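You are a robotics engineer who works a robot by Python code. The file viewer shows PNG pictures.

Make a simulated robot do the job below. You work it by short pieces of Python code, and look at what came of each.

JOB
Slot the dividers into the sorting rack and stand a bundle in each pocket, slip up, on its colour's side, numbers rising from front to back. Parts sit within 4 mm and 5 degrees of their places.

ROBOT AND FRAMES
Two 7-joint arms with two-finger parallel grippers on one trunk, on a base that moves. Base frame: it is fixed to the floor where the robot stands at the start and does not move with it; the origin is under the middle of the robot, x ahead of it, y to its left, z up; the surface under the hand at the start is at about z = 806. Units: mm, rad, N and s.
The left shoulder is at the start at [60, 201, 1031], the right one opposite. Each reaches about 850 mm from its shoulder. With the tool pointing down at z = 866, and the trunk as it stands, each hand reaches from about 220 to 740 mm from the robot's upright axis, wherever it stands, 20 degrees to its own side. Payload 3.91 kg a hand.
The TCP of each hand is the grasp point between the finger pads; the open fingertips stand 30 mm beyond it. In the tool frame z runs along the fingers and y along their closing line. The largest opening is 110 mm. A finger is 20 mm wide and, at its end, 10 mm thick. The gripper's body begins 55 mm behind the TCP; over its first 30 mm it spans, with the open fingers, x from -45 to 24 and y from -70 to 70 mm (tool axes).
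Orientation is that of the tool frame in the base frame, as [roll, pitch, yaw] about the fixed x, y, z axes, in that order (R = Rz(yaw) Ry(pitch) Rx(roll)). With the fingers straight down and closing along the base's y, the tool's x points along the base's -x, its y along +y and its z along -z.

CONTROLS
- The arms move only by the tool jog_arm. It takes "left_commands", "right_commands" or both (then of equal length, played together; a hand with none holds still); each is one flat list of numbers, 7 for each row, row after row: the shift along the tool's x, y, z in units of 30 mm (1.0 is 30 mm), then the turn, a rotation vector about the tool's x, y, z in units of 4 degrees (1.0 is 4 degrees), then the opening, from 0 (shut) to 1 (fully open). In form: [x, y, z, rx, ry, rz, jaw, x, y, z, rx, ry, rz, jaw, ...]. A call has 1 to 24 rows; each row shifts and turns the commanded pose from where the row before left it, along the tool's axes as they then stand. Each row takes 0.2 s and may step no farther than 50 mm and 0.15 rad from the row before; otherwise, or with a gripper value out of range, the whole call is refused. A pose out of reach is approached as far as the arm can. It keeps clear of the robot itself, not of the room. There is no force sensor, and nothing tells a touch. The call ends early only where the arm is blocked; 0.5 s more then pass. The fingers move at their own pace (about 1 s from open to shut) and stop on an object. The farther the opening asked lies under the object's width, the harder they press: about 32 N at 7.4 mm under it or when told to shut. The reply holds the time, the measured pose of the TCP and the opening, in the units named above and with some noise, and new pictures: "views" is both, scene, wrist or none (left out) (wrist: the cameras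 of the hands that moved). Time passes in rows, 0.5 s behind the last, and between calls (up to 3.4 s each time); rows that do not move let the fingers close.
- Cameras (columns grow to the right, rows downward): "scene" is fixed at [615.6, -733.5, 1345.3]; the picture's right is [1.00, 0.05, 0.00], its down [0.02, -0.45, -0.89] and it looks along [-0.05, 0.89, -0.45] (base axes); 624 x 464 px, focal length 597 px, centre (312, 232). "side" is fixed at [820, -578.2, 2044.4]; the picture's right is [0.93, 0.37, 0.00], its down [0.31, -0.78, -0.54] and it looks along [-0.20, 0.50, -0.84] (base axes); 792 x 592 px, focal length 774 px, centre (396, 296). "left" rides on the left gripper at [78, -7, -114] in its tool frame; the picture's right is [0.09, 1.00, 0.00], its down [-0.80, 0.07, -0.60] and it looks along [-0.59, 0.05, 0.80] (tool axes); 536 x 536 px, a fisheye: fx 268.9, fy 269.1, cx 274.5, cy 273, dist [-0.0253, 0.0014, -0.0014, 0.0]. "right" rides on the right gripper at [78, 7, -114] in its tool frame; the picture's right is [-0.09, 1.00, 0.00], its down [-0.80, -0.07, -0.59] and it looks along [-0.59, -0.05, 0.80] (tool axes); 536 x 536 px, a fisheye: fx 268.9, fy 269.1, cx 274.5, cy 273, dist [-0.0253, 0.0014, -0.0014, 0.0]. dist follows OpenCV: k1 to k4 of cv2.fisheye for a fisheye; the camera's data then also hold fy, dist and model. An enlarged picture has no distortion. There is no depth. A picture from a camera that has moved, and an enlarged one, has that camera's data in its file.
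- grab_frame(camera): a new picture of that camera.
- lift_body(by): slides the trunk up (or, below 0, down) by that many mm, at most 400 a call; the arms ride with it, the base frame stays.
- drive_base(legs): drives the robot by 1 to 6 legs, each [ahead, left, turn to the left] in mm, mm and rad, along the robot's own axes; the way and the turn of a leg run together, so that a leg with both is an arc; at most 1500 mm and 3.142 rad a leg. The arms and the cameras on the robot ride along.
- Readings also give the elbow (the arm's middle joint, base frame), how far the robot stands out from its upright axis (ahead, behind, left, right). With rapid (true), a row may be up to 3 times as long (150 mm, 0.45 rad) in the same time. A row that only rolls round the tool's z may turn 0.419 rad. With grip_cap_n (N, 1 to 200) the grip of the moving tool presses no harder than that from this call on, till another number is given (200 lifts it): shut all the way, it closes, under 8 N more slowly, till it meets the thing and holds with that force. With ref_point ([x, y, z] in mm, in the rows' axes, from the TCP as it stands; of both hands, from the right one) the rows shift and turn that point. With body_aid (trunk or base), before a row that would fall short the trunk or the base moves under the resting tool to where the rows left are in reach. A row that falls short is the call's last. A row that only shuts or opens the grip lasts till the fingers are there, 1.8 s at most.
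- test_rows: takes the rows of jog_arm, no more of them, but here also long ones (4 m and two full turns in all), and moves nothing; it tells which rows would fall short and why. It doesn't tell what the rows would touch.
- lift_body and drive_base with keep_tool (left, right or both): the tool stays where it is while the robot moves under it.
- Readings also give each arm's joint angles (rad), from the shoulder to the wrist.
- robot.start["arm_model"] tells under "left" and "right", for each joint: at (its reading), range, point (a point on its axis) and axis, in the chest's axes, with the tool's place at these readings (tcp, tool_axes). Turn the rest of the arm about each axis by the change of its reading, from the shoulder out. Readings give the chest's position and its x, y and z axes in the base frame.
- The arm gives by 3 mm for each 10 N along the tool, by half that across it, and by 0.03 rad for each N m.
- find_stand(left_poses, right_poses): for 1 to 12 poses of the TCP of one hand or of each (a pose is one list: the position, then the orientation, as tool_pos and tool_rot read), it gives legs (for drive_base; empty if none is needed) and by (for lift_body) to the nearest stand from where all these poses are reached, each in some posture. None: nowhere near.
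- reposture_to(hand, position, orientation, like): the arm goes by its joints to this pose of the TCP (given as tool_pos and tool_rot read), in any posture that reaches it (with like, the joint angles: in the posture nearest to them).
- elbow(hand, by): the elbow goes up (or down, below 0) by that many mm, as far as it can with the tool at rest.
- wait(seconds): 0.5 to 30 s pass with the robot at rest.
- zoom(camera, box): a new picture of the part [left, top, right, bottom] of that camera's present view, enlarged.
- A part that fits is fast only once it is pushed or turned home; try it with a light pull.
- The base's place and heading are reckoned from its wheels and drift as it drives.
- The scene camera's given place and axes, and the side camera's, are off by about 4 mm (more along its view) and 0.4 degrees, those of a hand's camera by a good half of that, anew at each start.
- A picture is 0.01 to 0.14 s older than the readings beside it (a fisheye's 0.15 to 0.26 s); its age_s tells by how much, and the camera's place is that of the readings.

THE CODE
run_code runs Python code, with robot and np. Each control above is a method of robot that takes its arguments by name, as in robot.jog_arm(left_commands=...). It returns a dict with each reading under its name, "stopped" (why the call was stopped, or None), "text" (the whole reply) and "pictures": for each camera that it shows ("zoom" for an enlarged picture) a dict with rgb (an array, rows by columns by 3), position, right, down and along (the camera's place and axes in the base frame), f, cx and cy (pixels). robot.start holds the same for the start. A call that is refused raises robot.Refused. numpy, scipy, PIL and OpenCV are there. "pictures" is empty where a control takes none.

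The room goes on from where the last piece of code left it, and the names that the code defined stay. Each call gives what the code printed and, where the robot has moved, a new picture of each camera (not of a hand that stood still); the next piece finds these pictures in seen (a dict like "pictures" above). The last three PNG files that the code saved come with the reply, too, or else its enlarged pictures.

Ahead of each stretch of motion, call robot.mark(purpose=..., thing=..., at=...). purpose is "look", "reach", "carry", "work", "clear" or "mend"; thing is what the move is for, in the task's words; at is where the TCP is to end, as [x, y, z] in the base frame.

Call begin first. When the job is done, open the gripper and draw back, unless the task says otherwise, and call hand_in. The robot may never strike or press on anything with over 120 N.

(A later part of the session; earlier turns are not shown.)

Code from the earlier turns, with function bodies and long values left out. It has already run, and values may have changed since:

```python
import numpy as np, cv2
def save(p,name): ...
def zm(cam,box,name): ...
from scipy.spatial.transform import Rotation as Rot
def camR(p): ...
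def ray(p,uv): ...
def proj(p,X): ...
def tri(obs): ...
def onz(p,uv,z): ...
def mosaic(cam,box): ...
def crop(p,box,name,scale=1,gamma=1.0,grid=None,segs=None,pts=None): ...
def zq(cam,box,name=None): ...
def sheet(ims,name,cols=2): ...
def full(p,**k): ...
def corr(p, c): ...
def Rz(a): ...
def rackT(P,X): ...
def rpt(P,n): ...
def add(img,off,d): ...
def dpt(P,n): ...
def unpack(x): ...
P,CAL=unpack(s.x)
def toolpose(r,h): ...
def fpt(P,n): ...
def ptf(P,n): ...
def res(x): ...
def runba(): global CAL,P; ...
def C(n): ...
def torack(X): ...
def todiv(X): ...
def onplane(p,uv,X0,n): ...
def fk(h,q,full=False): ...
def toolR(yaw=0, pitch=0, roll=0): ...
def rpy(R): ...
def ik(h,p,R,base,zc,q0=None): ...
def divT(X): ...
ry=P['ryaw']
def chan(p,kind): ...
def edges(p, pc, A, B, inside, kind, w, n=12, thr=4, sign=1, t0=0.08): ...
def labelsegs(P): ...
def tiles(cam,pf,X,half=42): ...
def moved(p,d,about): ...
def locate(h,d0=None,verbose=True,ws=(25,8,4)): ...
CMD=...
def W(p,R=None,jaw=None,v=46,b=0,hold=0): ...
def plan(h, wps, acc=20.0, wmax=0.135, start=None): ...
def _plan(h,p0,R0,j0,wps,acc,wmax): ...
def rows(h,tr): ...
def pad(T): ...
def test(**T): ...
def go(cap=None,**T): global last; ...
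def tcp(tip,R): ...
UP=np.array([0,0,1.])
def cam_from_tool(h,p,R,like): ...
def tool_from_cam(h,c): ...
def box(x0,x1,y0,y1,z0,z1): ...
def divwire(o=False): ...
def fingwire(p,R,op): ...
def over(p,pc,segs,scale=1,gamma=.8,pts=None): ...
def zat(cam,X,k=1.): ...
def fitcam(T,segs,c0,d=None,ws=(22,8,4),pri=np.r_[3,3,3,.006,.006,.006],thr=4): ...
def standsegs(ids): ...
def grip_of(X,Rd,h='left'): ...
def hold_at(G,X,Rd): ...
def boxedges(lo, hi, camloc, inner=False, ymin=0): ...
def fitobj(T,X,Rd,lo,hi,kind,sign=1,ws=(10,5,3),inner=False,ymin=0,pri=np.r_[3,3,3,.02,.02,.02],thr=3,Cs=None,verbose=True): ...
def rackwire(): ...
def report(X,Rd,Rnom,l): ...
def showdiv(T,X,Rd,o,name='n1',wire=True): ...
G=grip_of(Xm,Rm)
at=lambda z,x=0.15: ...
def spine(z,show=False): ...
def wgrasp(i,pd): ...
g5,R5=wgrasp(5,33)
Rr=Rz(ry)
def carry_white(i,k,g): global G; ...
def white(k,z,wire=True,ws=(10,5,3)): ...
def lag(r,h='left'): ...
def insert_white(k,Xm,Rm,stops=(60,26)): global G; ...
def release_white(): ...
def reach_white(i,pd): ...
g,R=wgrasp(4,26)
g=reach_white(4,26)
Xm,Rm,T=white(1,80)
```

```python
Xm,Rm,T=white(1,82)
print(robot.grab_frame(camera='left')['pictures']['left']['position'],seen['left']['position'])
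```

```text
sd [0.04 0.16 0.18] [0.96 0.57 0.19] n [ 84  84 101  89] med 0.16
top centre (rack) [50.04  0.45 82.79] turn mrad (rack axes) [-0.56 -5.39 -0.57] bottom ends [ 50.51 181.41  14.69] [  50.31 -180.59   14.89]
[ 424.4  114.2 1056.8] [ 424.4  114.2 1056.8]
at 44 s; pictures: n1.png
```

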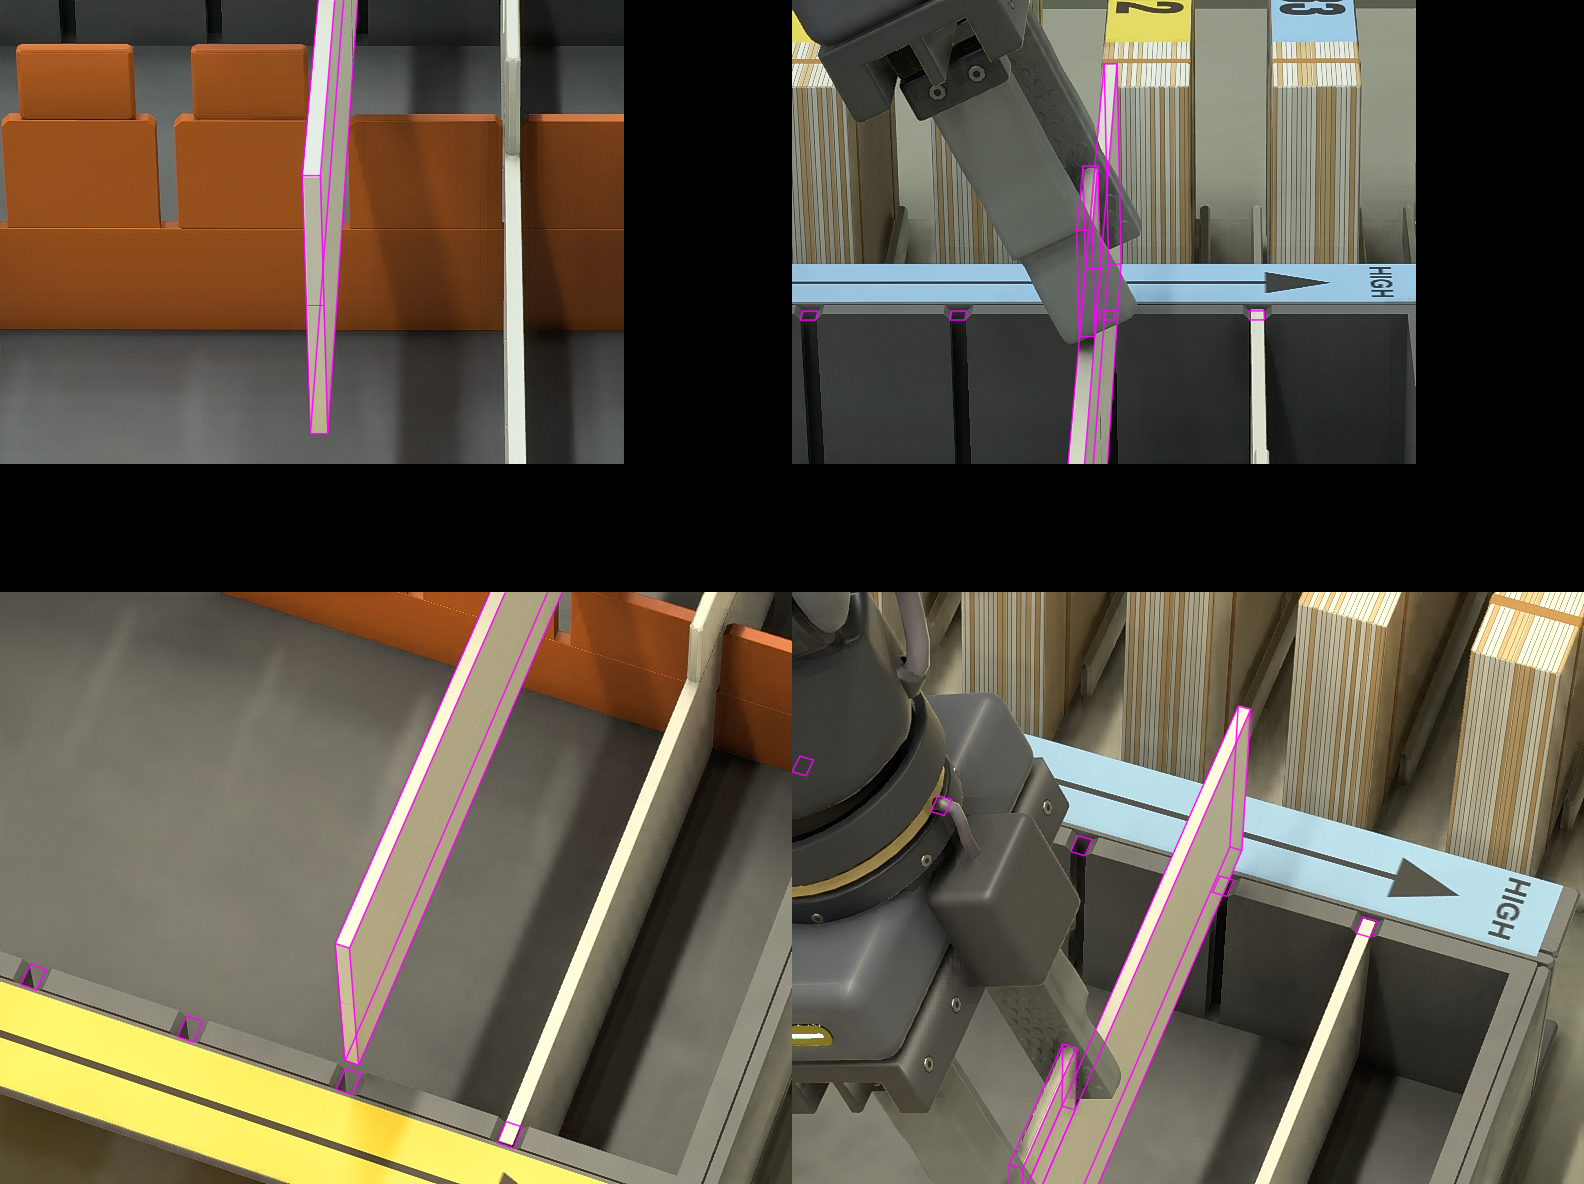

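```python
ok=insert_white(1,Xm,Rm)
if ok: Xm,Rm,T=white(1,-1,wire=False)
```

```text
left 6 rows; t 45.3 read-cmd [2.8  1.85 0.42] mrad [-3.85  1.27 -0.72] open 43.1 q [-0.73  0.44 -0.2   2.04 -0.83  0.62  1.2 ] chest z 1031.7
left 7 rows; t 47.1 read-cmd [2.9  1.95 1.92] mrad [-2.04  1.33  0.14] open 43.1 q [-0.75  0.52 -0.26  2.08 -0.92  0.5   1.31] chest z 1031.7
left 6 rows; t 48.5 read-cmd [2.7  1.55 5.42] mrad [-1.85 -4.67 -1.86] open 43.1 q [-0.79  0.6  -0.32  2.1  -1.    0.41  1.41] chest z 1032.1
sd [0.05 0.32 0.23] [0.93 0.76 0.2 ] n [61 66 71 88] med 0.12
top centre (rack) [47.49 -1.13 -0.47] turn mrad (rack axes) [-0.85 -0.54 -0.07] bottom ends [ 47.54 179.81 -68.63] [  47.51 -182.19  -68.32]
at 49 s; pictures: scene, left, side, n1.png
```

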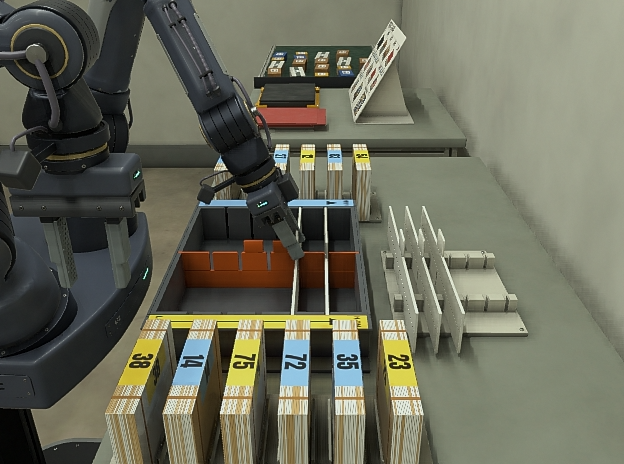

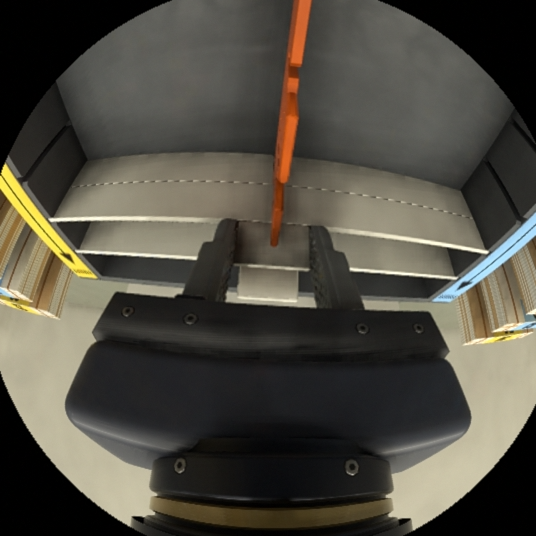

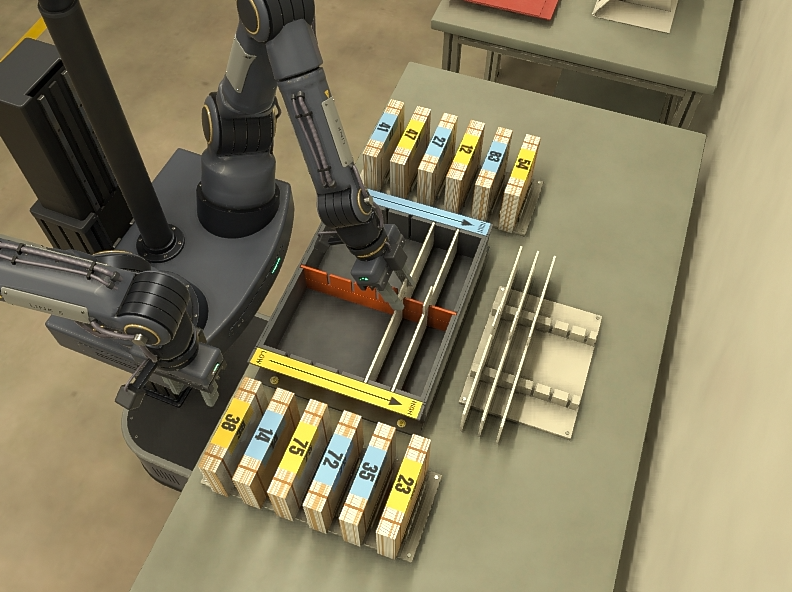

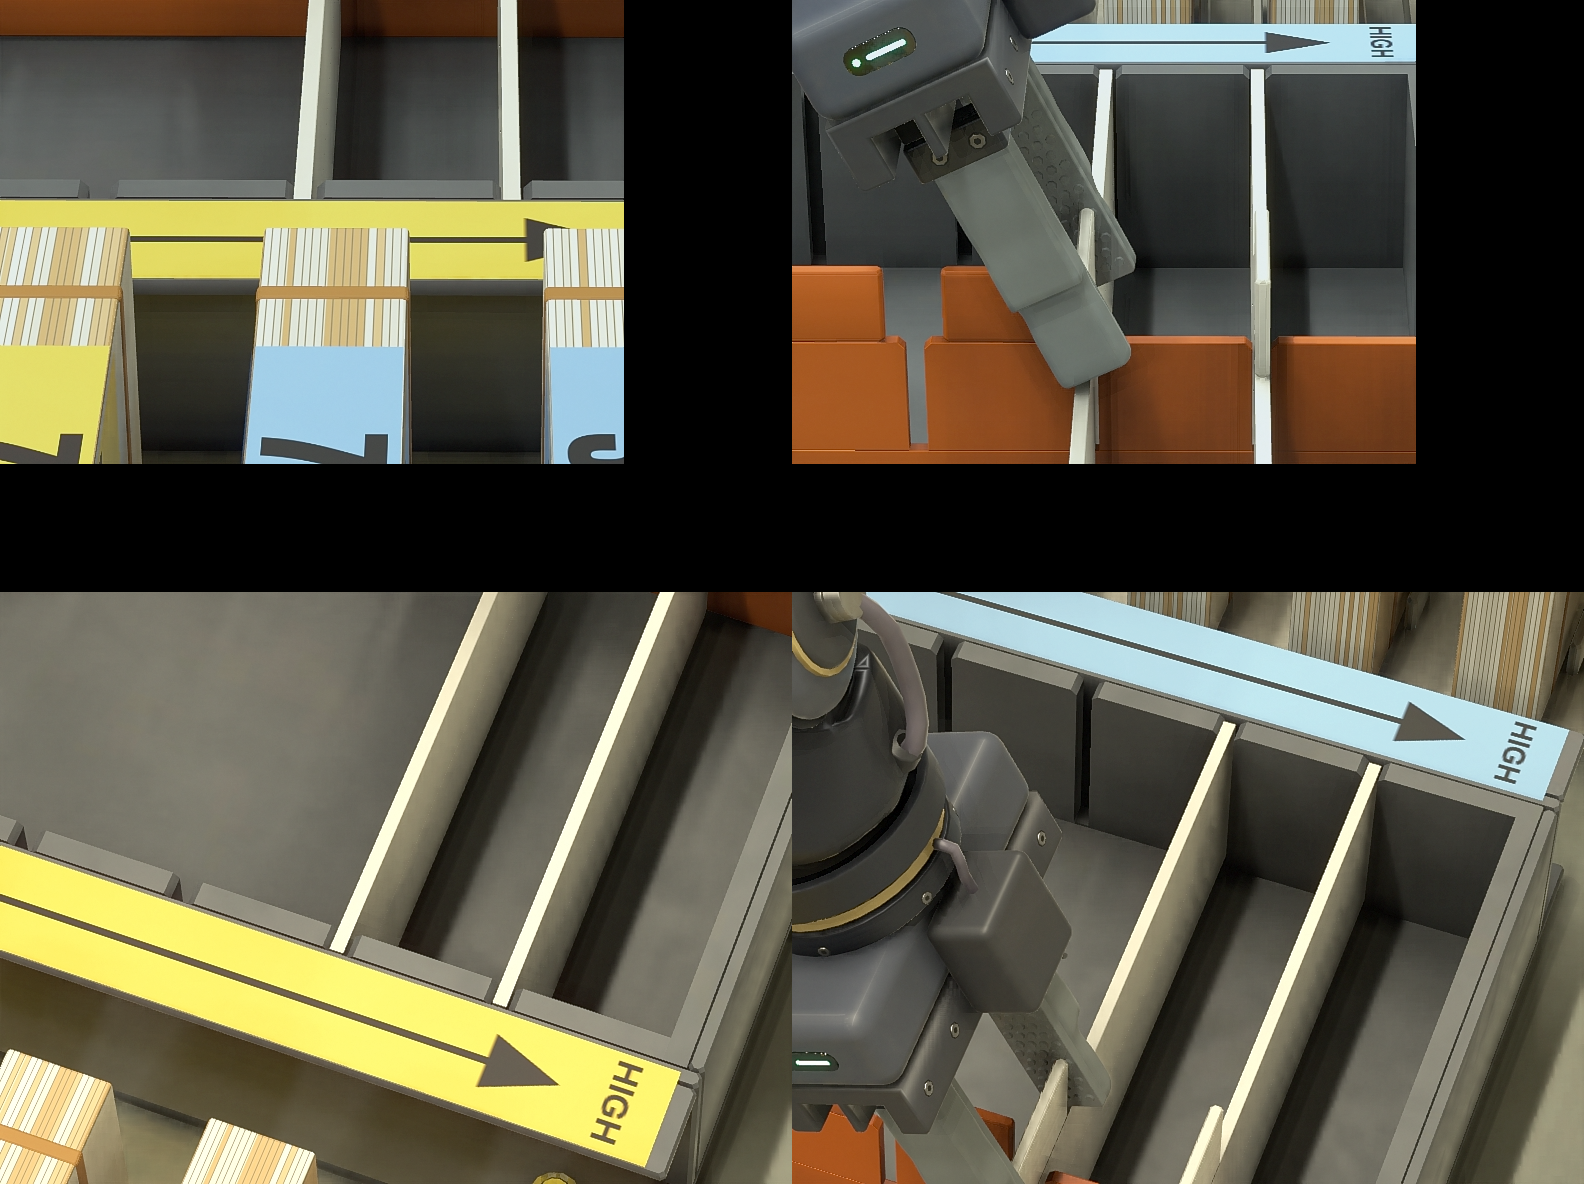

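```python
g,R=wgrasp(2,13); print(ik('left',g+135*UP,R,(110,70,0),1031))
release_white(); g=reach_white(2,13)
r=carry_white(2,0,g)
Xm,Rm,T=white(0,81,ws=(14,6,3))
```

```text
(array([-0.34,  1.04,  0.02,  0.58, -0.43,  1.43,  0.39]), np.float64(0.004301671224023521))
left 3 rows; t 49.4 read-cmd [1.   0.85 0.32] mrad [ 0.11 -4.6  -2.91] open 57.3 q [-0.79  0.6  -0.33  2.11 -1.01  0.4   1.43] chest z 1031.6
12 rows: every row is in reach
left 12 rows; t 52.2 read-cmd [1.46 1.43 0.35] mrad [-4.47 -0.25 -1.94] open 57.2 q [-0.26  1.1   0.02  0.89 -0.48  1.07  0.48] chest z 1031.1
19 rows: every row is in reach
left 19 rows; t 56.9 read-cmd [ 1.58  2.05 -0.36] mrad [-2.52 -0.19 -1.19] open 43.6 q [-0.6   0.36  0.01  1.99 -0.56  0.88  0.97] chest z 1030.1
sd [0.07 0.17 0.26] [1.   0.58 0.24] n [ 88  88 101  89] med 0.17
top centre (rack) [ 0.22  0.05 80.47] turn mrad (rack axes) [ 1.74  0.06 -0.3 ] bottom ends [  0.27 181.16  12.79] [   0.16 -180.83   12.16]
at 57 s; pictures: scene, left, side, n1.png
```

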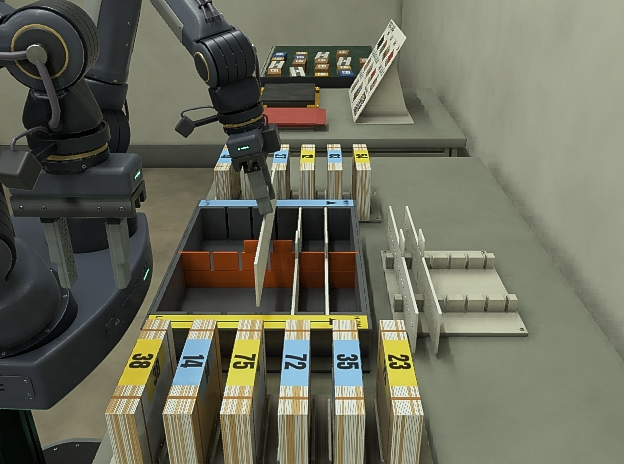

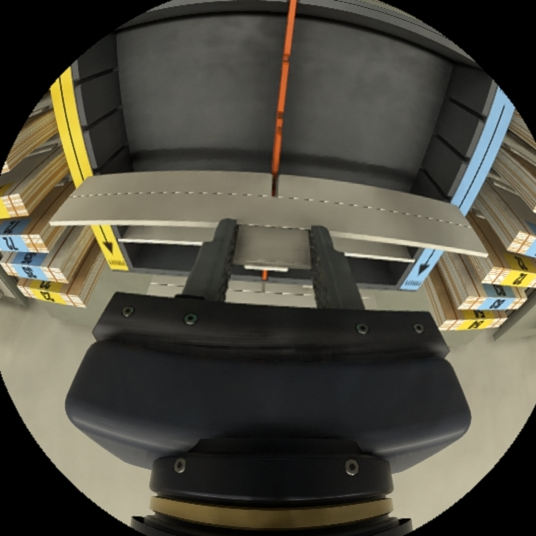

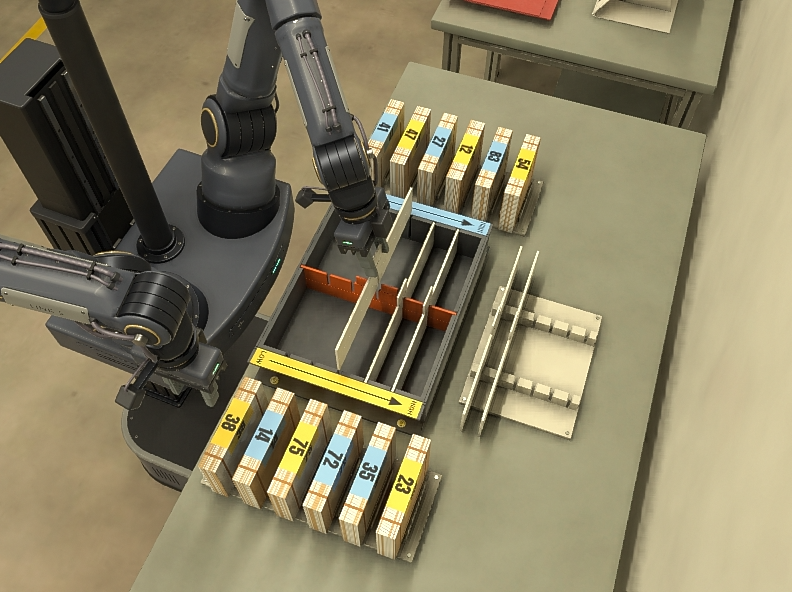

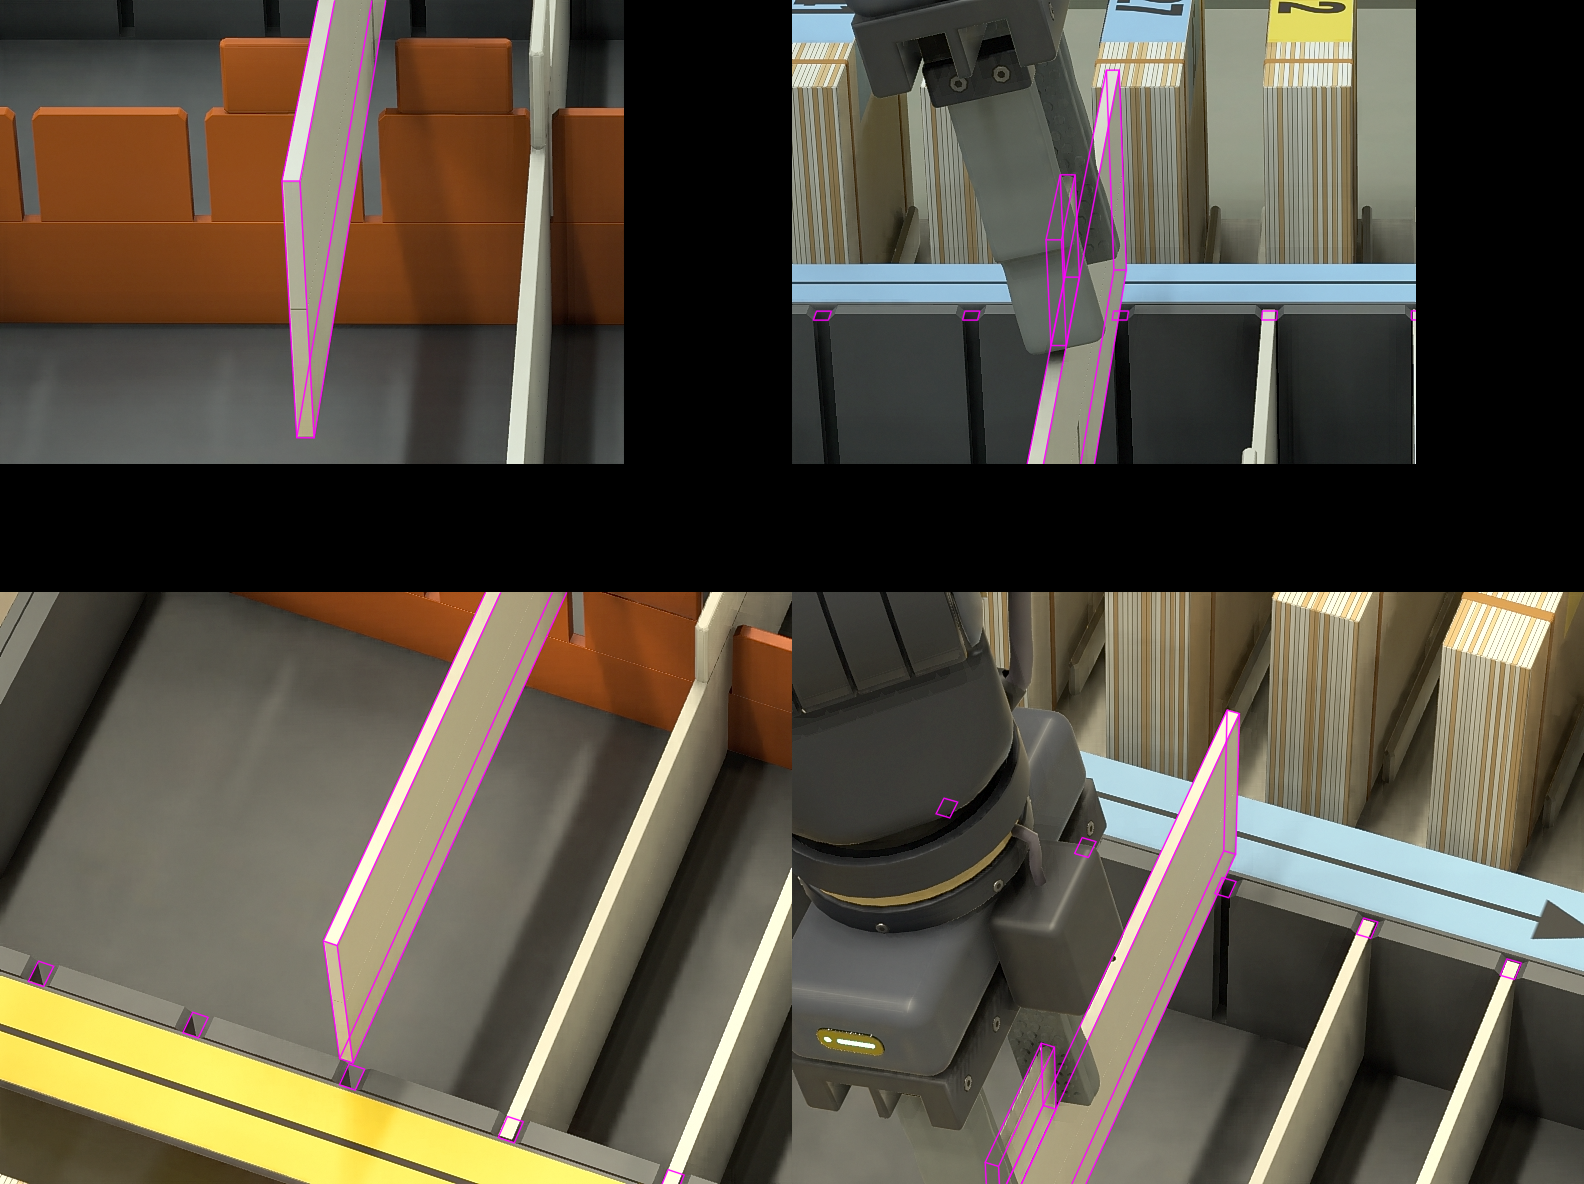

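```python
ok=insert_white(0,Xm,Rm)
if ok: Xm,Rm,T=white(0,-1,wire=False)
```

```text
left 6 rows; t 58.4 read-cmd [2.   1.44 2.52] mrad [24.77 -1.34 -2.57] open 43.8 q [-0.61  0.4  -0.01  2.01 -0.6   0.84  1.02] chest z 1030.2
left 7 rows; t 60.0 read-cmd [0.8  0.34 9.22] mrad [62.79 -3.62 -5.65] open 46.2 q [-0.64  0.47 -0.05  2.03 -0.66  0.79  1.08] chest z 1030.2
CAUGHT at 26
at 60 s; pictures: scene, left, side
```

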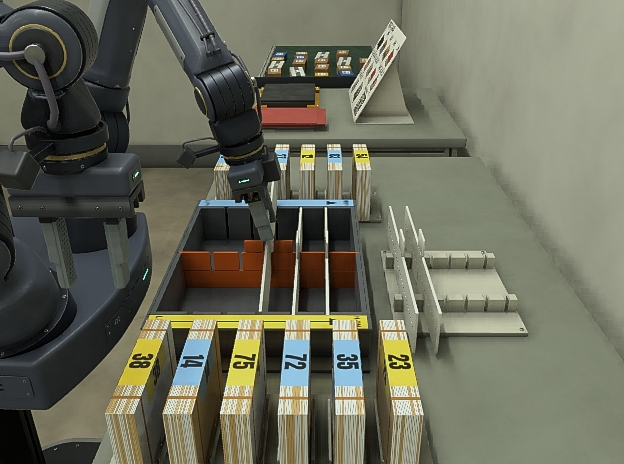

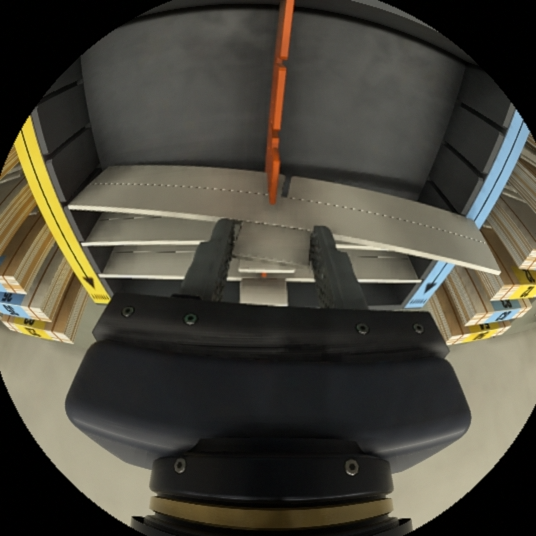

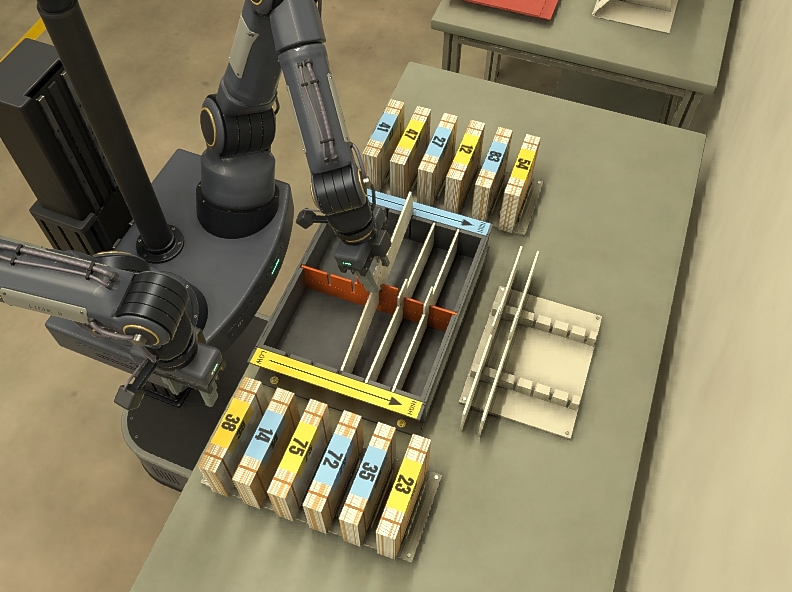

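```python
X0=rackT(P,(0,0,35))
T=[zat(c,X0+Rr@[0,s_*140,-30+s_*25]) for c in('scene','side') for s_ in(-1,1)]
sheet([full(p,gamma=.8) for p in T],'n1',2)
A=[zq('left',b) for b in([50,140,160,250],[215,165,345,295],[410,180,520,290])]
sheet([full(p,gamma=.8) for p in A],'m1',3)
```

```text
at 60 s; pictures: n1.png, m1.png
```

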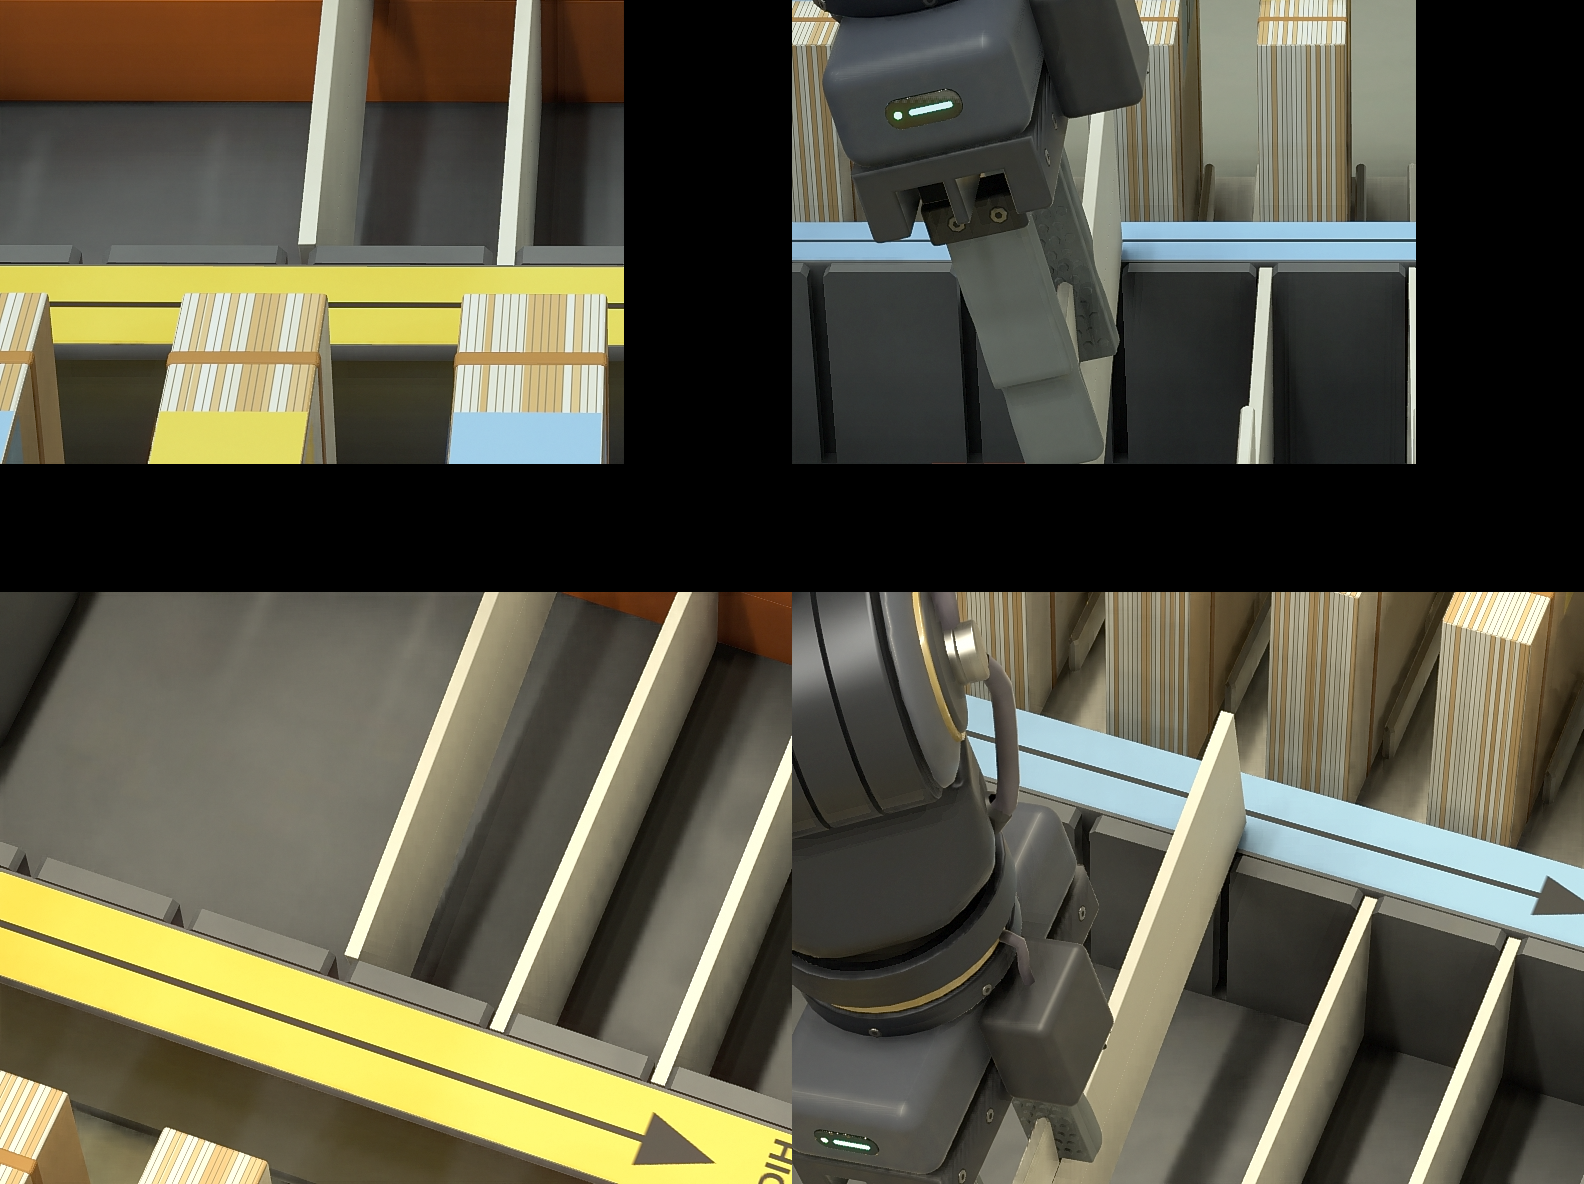

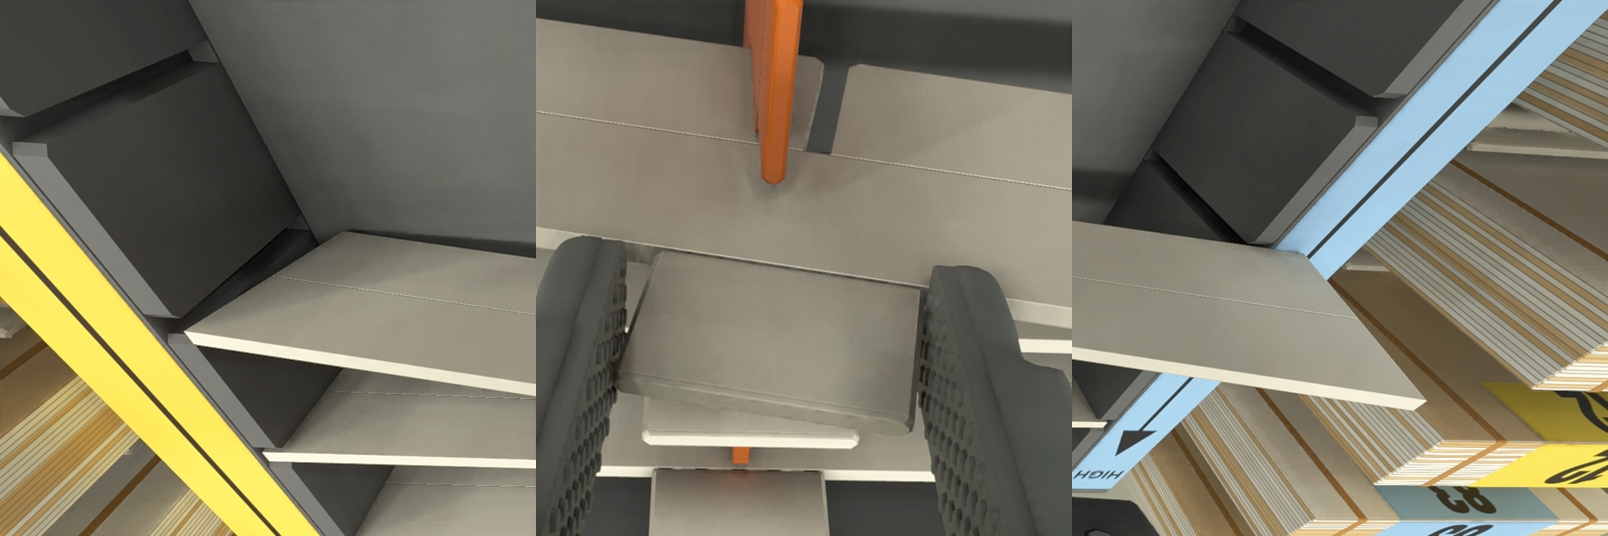

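```python
pa=tri([(C(T[0]),(307,244)),(C(T[2]),(351,956-592))]); print('yellow top corner',torack(pa[0]),pa[1])
ex=Rr[:,0]
pb=onplane(C(T[3]),(1227-792,713-592),rackT(P,(0.5,0,0)),ex); pc_=onplane(C(T[3]),(1246-792,826-592),rackT(P,(2.5,0,0)),ex); print(torack(pb),torack(pc_))
v=pb-pa[0]; print(np.linalg.norm(v)); v/=np.linalg.norm(v)
x_=ex-v*np.dot(ex,v); x_/=np.linalg.norm(x_); Rg=np.c_[x_,v,np.cross(x_,v)]
Xm,Rm=fitobj(T,(pa[0]+pb)/2,Rg,(-2,-181,-68),(2,181,0),'l',sign=0,ymin=50,inner=True,ws=(10,5,3))
report(Xm,Rm,Rr,181); showdiv(T,Xm,Rm,False)
print('top ends',torack(Xm+Rm@[0,181,0]),torack(Xm+Rm@[0,-181,0]))
p,R=toolpose(last,'left'); print('tips in divider frame',[Rm.T@(p-[2.3,1.3,0.3]+R@[0,s_*23,30]-Xm) for s_ in(1,-1)])
```

```text
yellow top corner [   2.05 -174.7     0.24] [0.14 0.14]
[  0.5  174.95  75.81] [  2.5  190.96   3.68]
357.73418451607455
sd [0.08 0.24 0.32] [1.47 0.7  0.3 ] n [63 58 67 85] med 0.12
top centre (rack) [ 0.46  2.62 35.16] turn mrad (rack axes) [191.13 -18.2    7.58] bottom ends [ -0.04 193.24   2.78] [   3.32 -162.15  -65.96]
top ends [ -1.22 180.32  69.53] [   2.14 -175.08    0.79]
tips in divider frame [array([ 1.15, 21.93,  1.35]), array([  0.57, -23.68,   7.33])]
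at 60 s; pictures: n1.png
```

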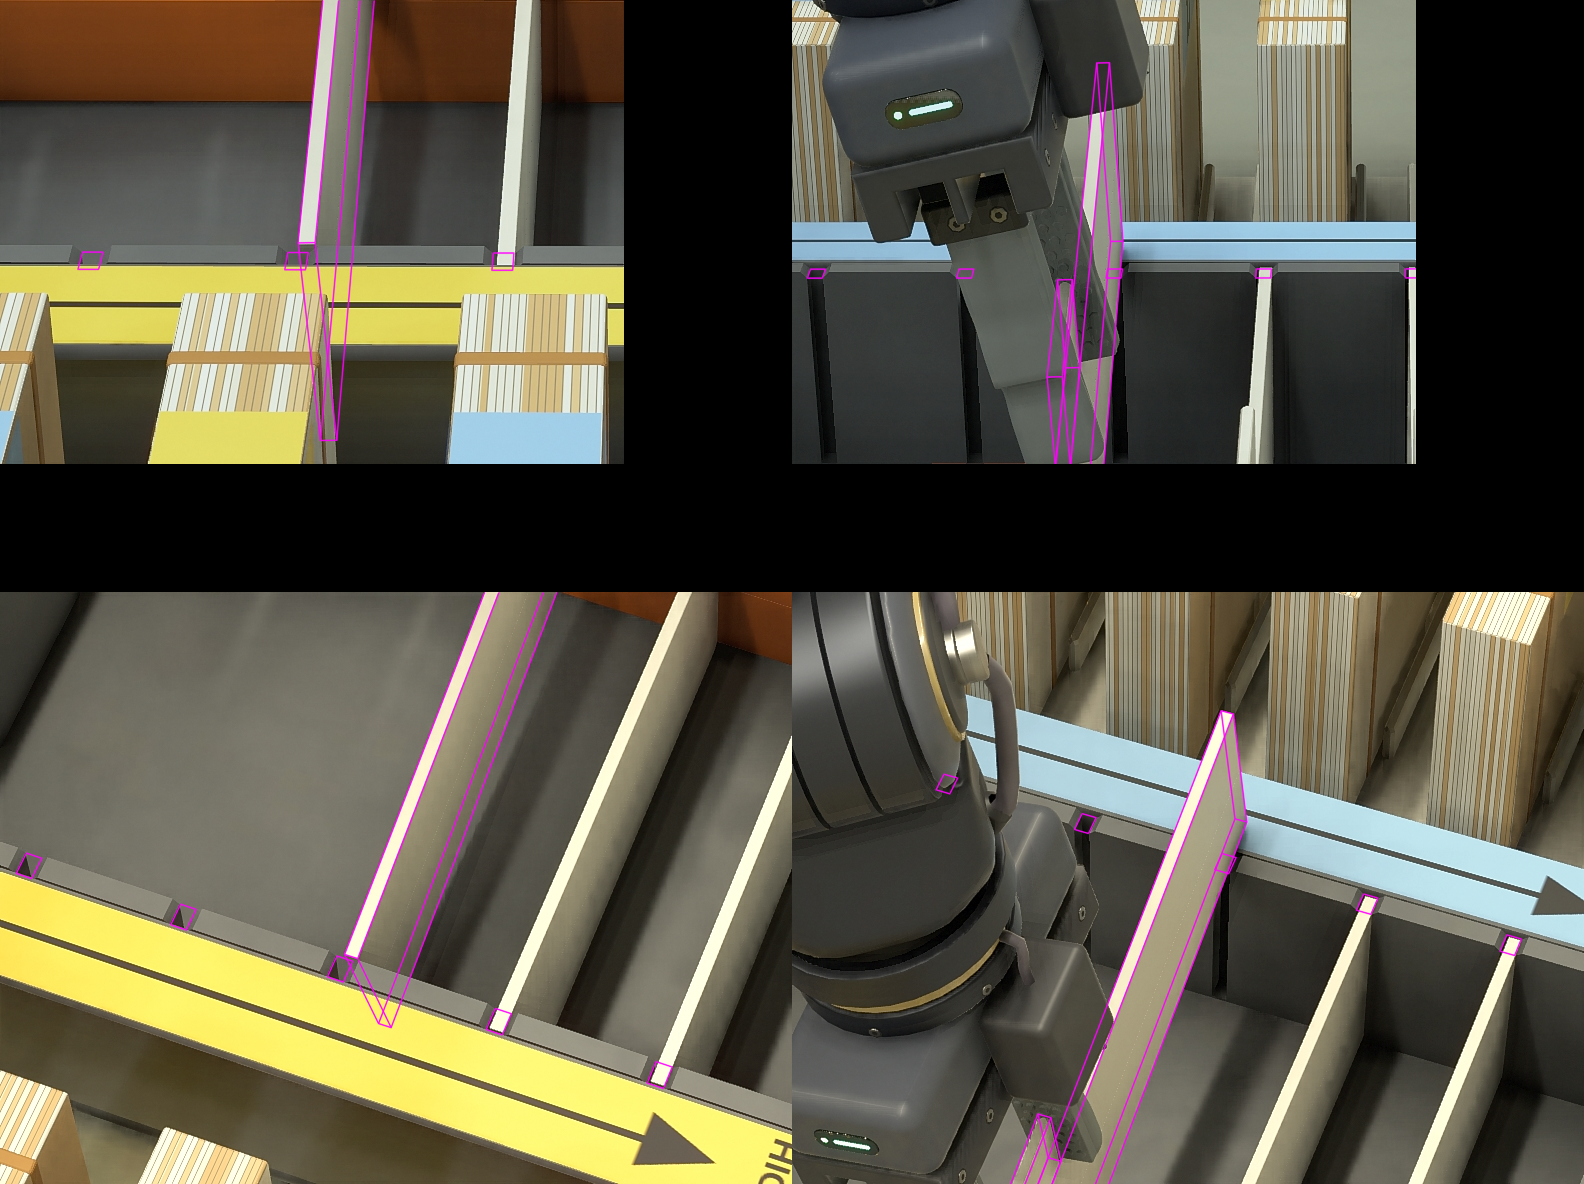

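```python
G0=G
pA=CMD['left'][0]+np.array([-0.8,-1.7,10.8]); RA=Rot.from_rotvec([.0653,-.0034,-.0045]).as_matrix()@CMD['left'][1]
Rroll=Rr@Rot.from_rotvec([0.191,0,0]).as_matrix()
pG,RG=hold_at(G0,Xm,Rroll); print(pG-pA)
robot.mark(purpose='mend',thing='white divider',at=pG.tolist())
tl=plan('left',[W(pA,RA,v=8,hold=[None,58,58]),W(pG+0.5*UP,RG,v=12)],acc=8)
r=go(left=tl)
T=[zat(c,X0+Rr@[0,s_*140,-30+s_*25]) for c in('scene','side') for s_ in(-1,1)]
Xm,Rm=fitobj(T,Xm,Rm,(-2,-181,-68),(2,181,0),'l',sign=0,ymin=50,inner=True,ws=(16,8,4,3))
report(Xm,Rm,Rr,181); showdiv(T,Xm,Rm,False)
A=[zq('left',b) for b in([50,140,160,250],[215,165,345,295],[410,180,520,290])]
sheet([full(p,gamma=.8) for p in A],'m1',3)
```

```text
[ 1.39 -2.12 -2.24]
left 13 rows; t 63.2 read-cmd [1.92 1.56 0.96] mrad [-2.46 -0.14 -6.23] open 58.6 q [-0.67  0.54 -0.03  1.98 -0.72  0.92  1.15] chest z 1031.0
sd [0.08 0.29 0.33] [1.83 0.71 0.33] n [61 49 70 86] med 0.09
top centre (rack) [ 1.49  2.71 35.57] turn mrad (rack axes) [185.4   -2.09   8.92] bottom ends [ -0.06 193.13   2.1 ] [   3.21 -162.65  -64.63]
at 63 s; pictures: scene, left, side, n1.png, m1.png
```

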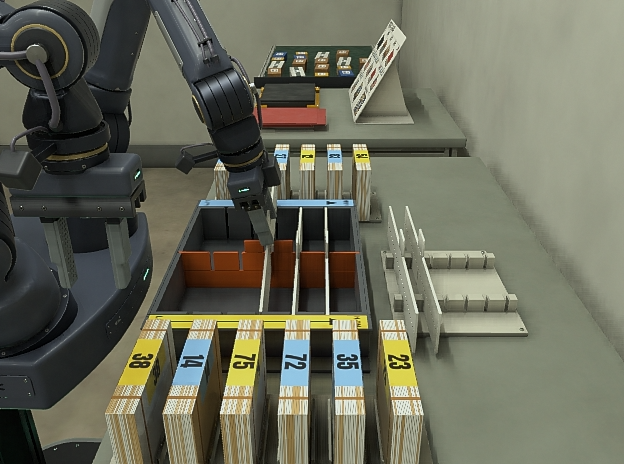

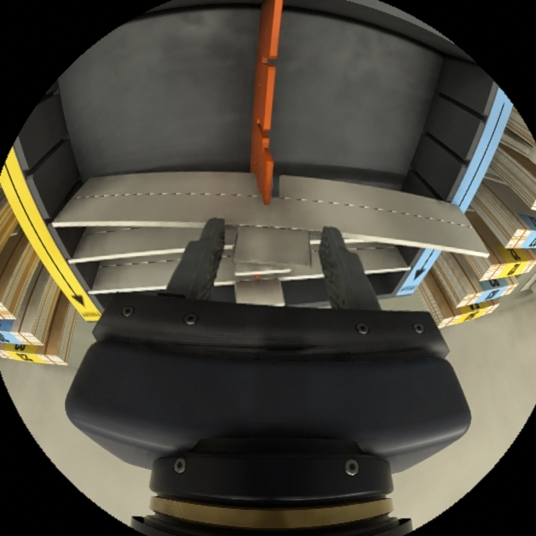

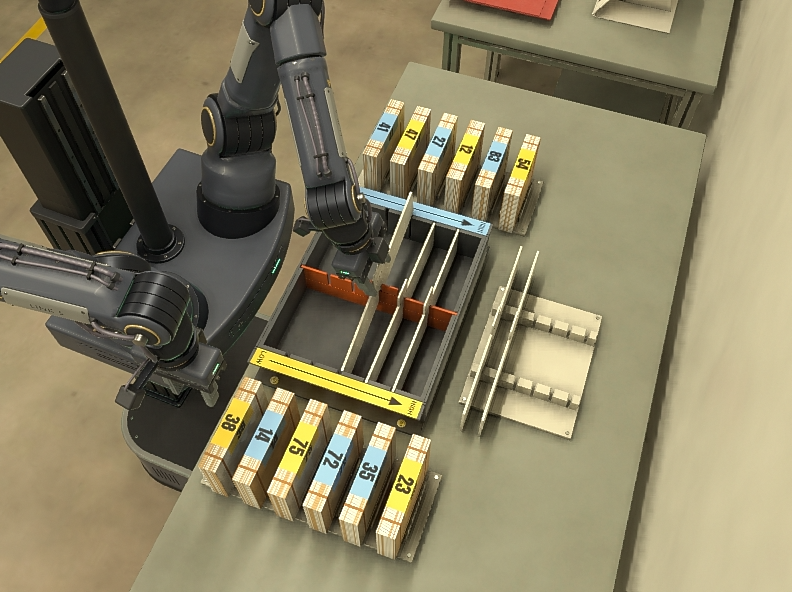

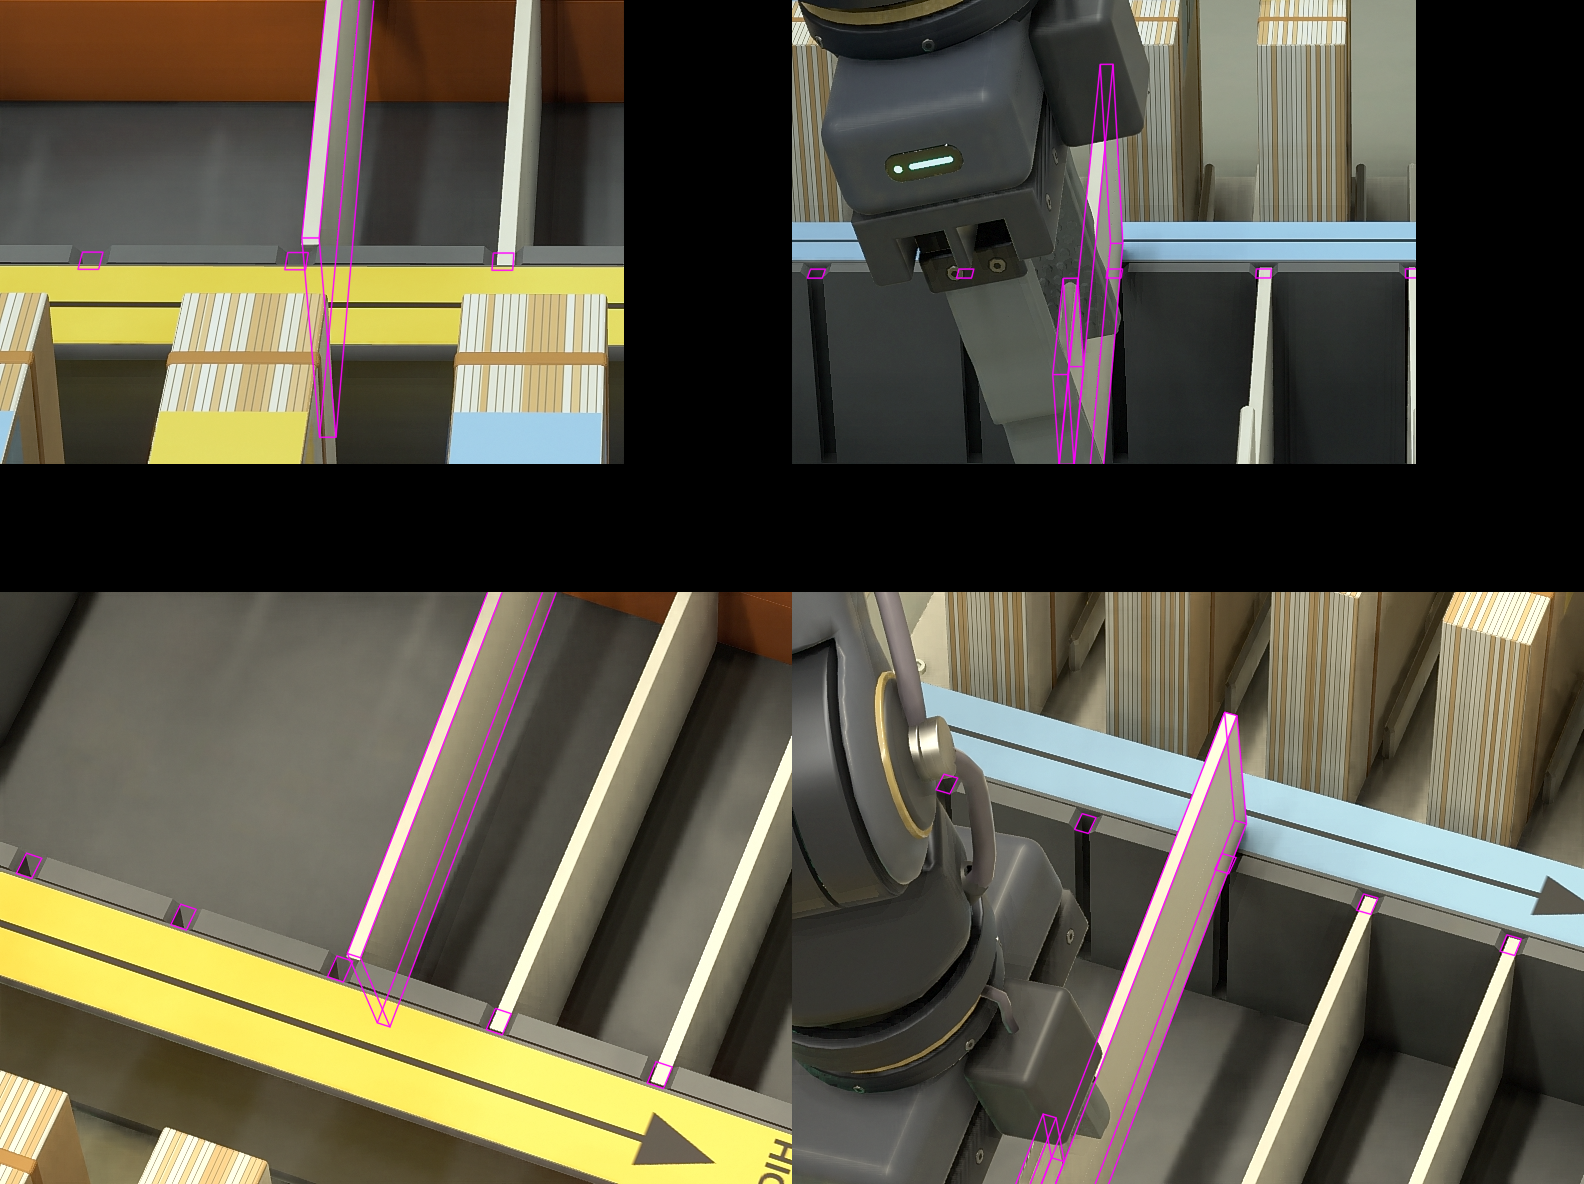

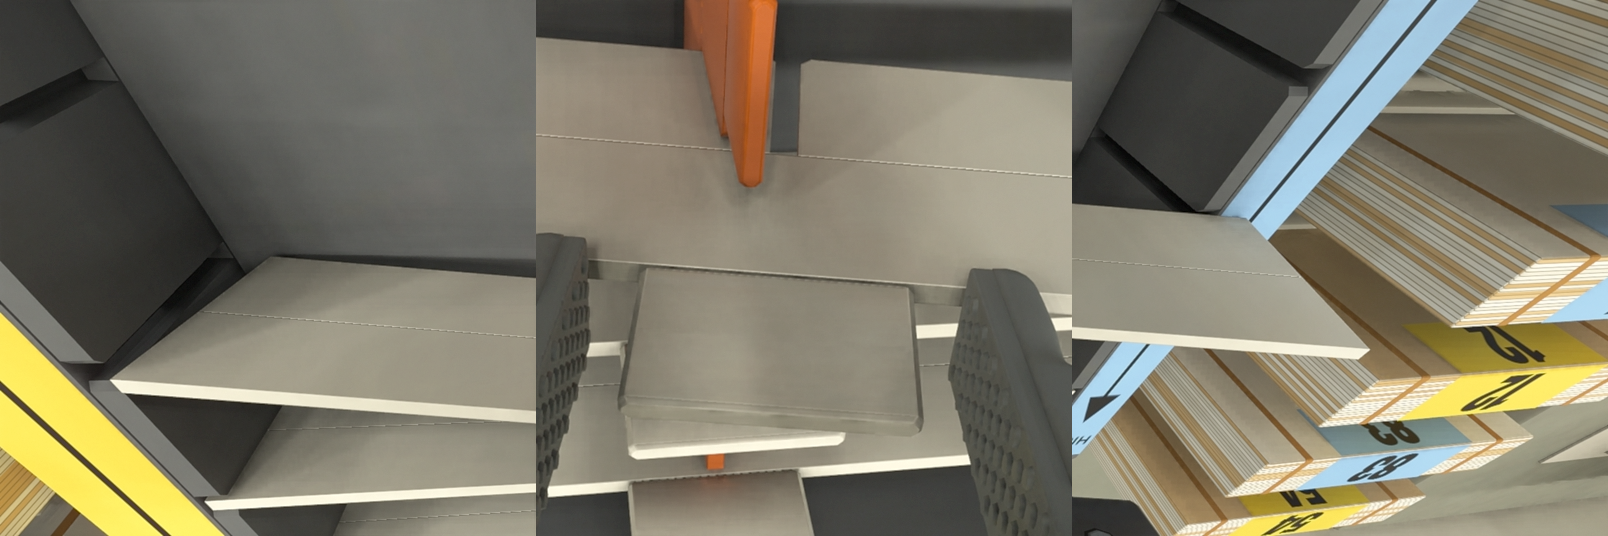

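```python
Rnow=Rr@Rot.from_rotvec([0.189,-0.002,0.009]).as_matrix()
G=grip_of(rackT(P,(1.4,2.7,35.3)),Rnow)
def bpose(k,y,z,th,x=0.):
    Rd=Rr@Rot.from_rotvec([th,0,0]).as_matrix(); return rackT(P,(48*k+x,y,z))+Rd@[0,0,68],Rd
hb=lambda *a,**k:hold_at(G,*bpose(*a,**k))
TH=0.025
robot.mark(purpose='mend',thing='white divider',at=hb(0,2,12,TH)[0].tolist())
tl=plan('left',[W(CMD['left'][0],hold=[46,34,34,34]),W(*hb(0,15,-18,0.16,x=0.8),v=8,b=5),W(*hb(0,8,12,TH+.005),v=14,b=4),W(*hb(0,2,12,TH),v=6)],acc=8)
r=go(left=tl)
def white2(k,pose,wire=True,ws=(14,6,3)):
    X0,R0=pose
    T=[zat(c,X0+R0@[0,s_*140,-38]) for c in('scene','side') for s_ in(-1,1)]
    Xm,Rm=fitobj(T,X0,R0,(-2,-181,-68),(2,181,0),'l',sign=0,ymin=50,inner=True,ws=ws)
    report(Xm,Rm,Rr,181); showdiv(T,Xm,Rm,False,wire=wire); return Xm,Rm,T
Xm,Rm,T=white2(0,bpose(0,2,12,TH))
```

```text
left 12 rows; t 66.6 read-cmd [ 1.68  0.65 -0.23] mrad [-3.25  1.46 -4.71] open 43.8 q [-0.59  0.37  0.03  1.98 -0.58  0.91  0.99] chest z 1031.0
sd [0.07 0.18 0.25] [1.01 0.58 0.23] n [ 86  85 102  89] med 0.19
top centre (rack) [-0.78 -0.67 80.69] turn mrad (rack axes) [25.85  0.61 -0.53] bottom ends [ -0.73 182.03  17.39] [  -0.92 -179.85    8.03]
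at 67 s; pictures: scene, left, side, n1.png
```

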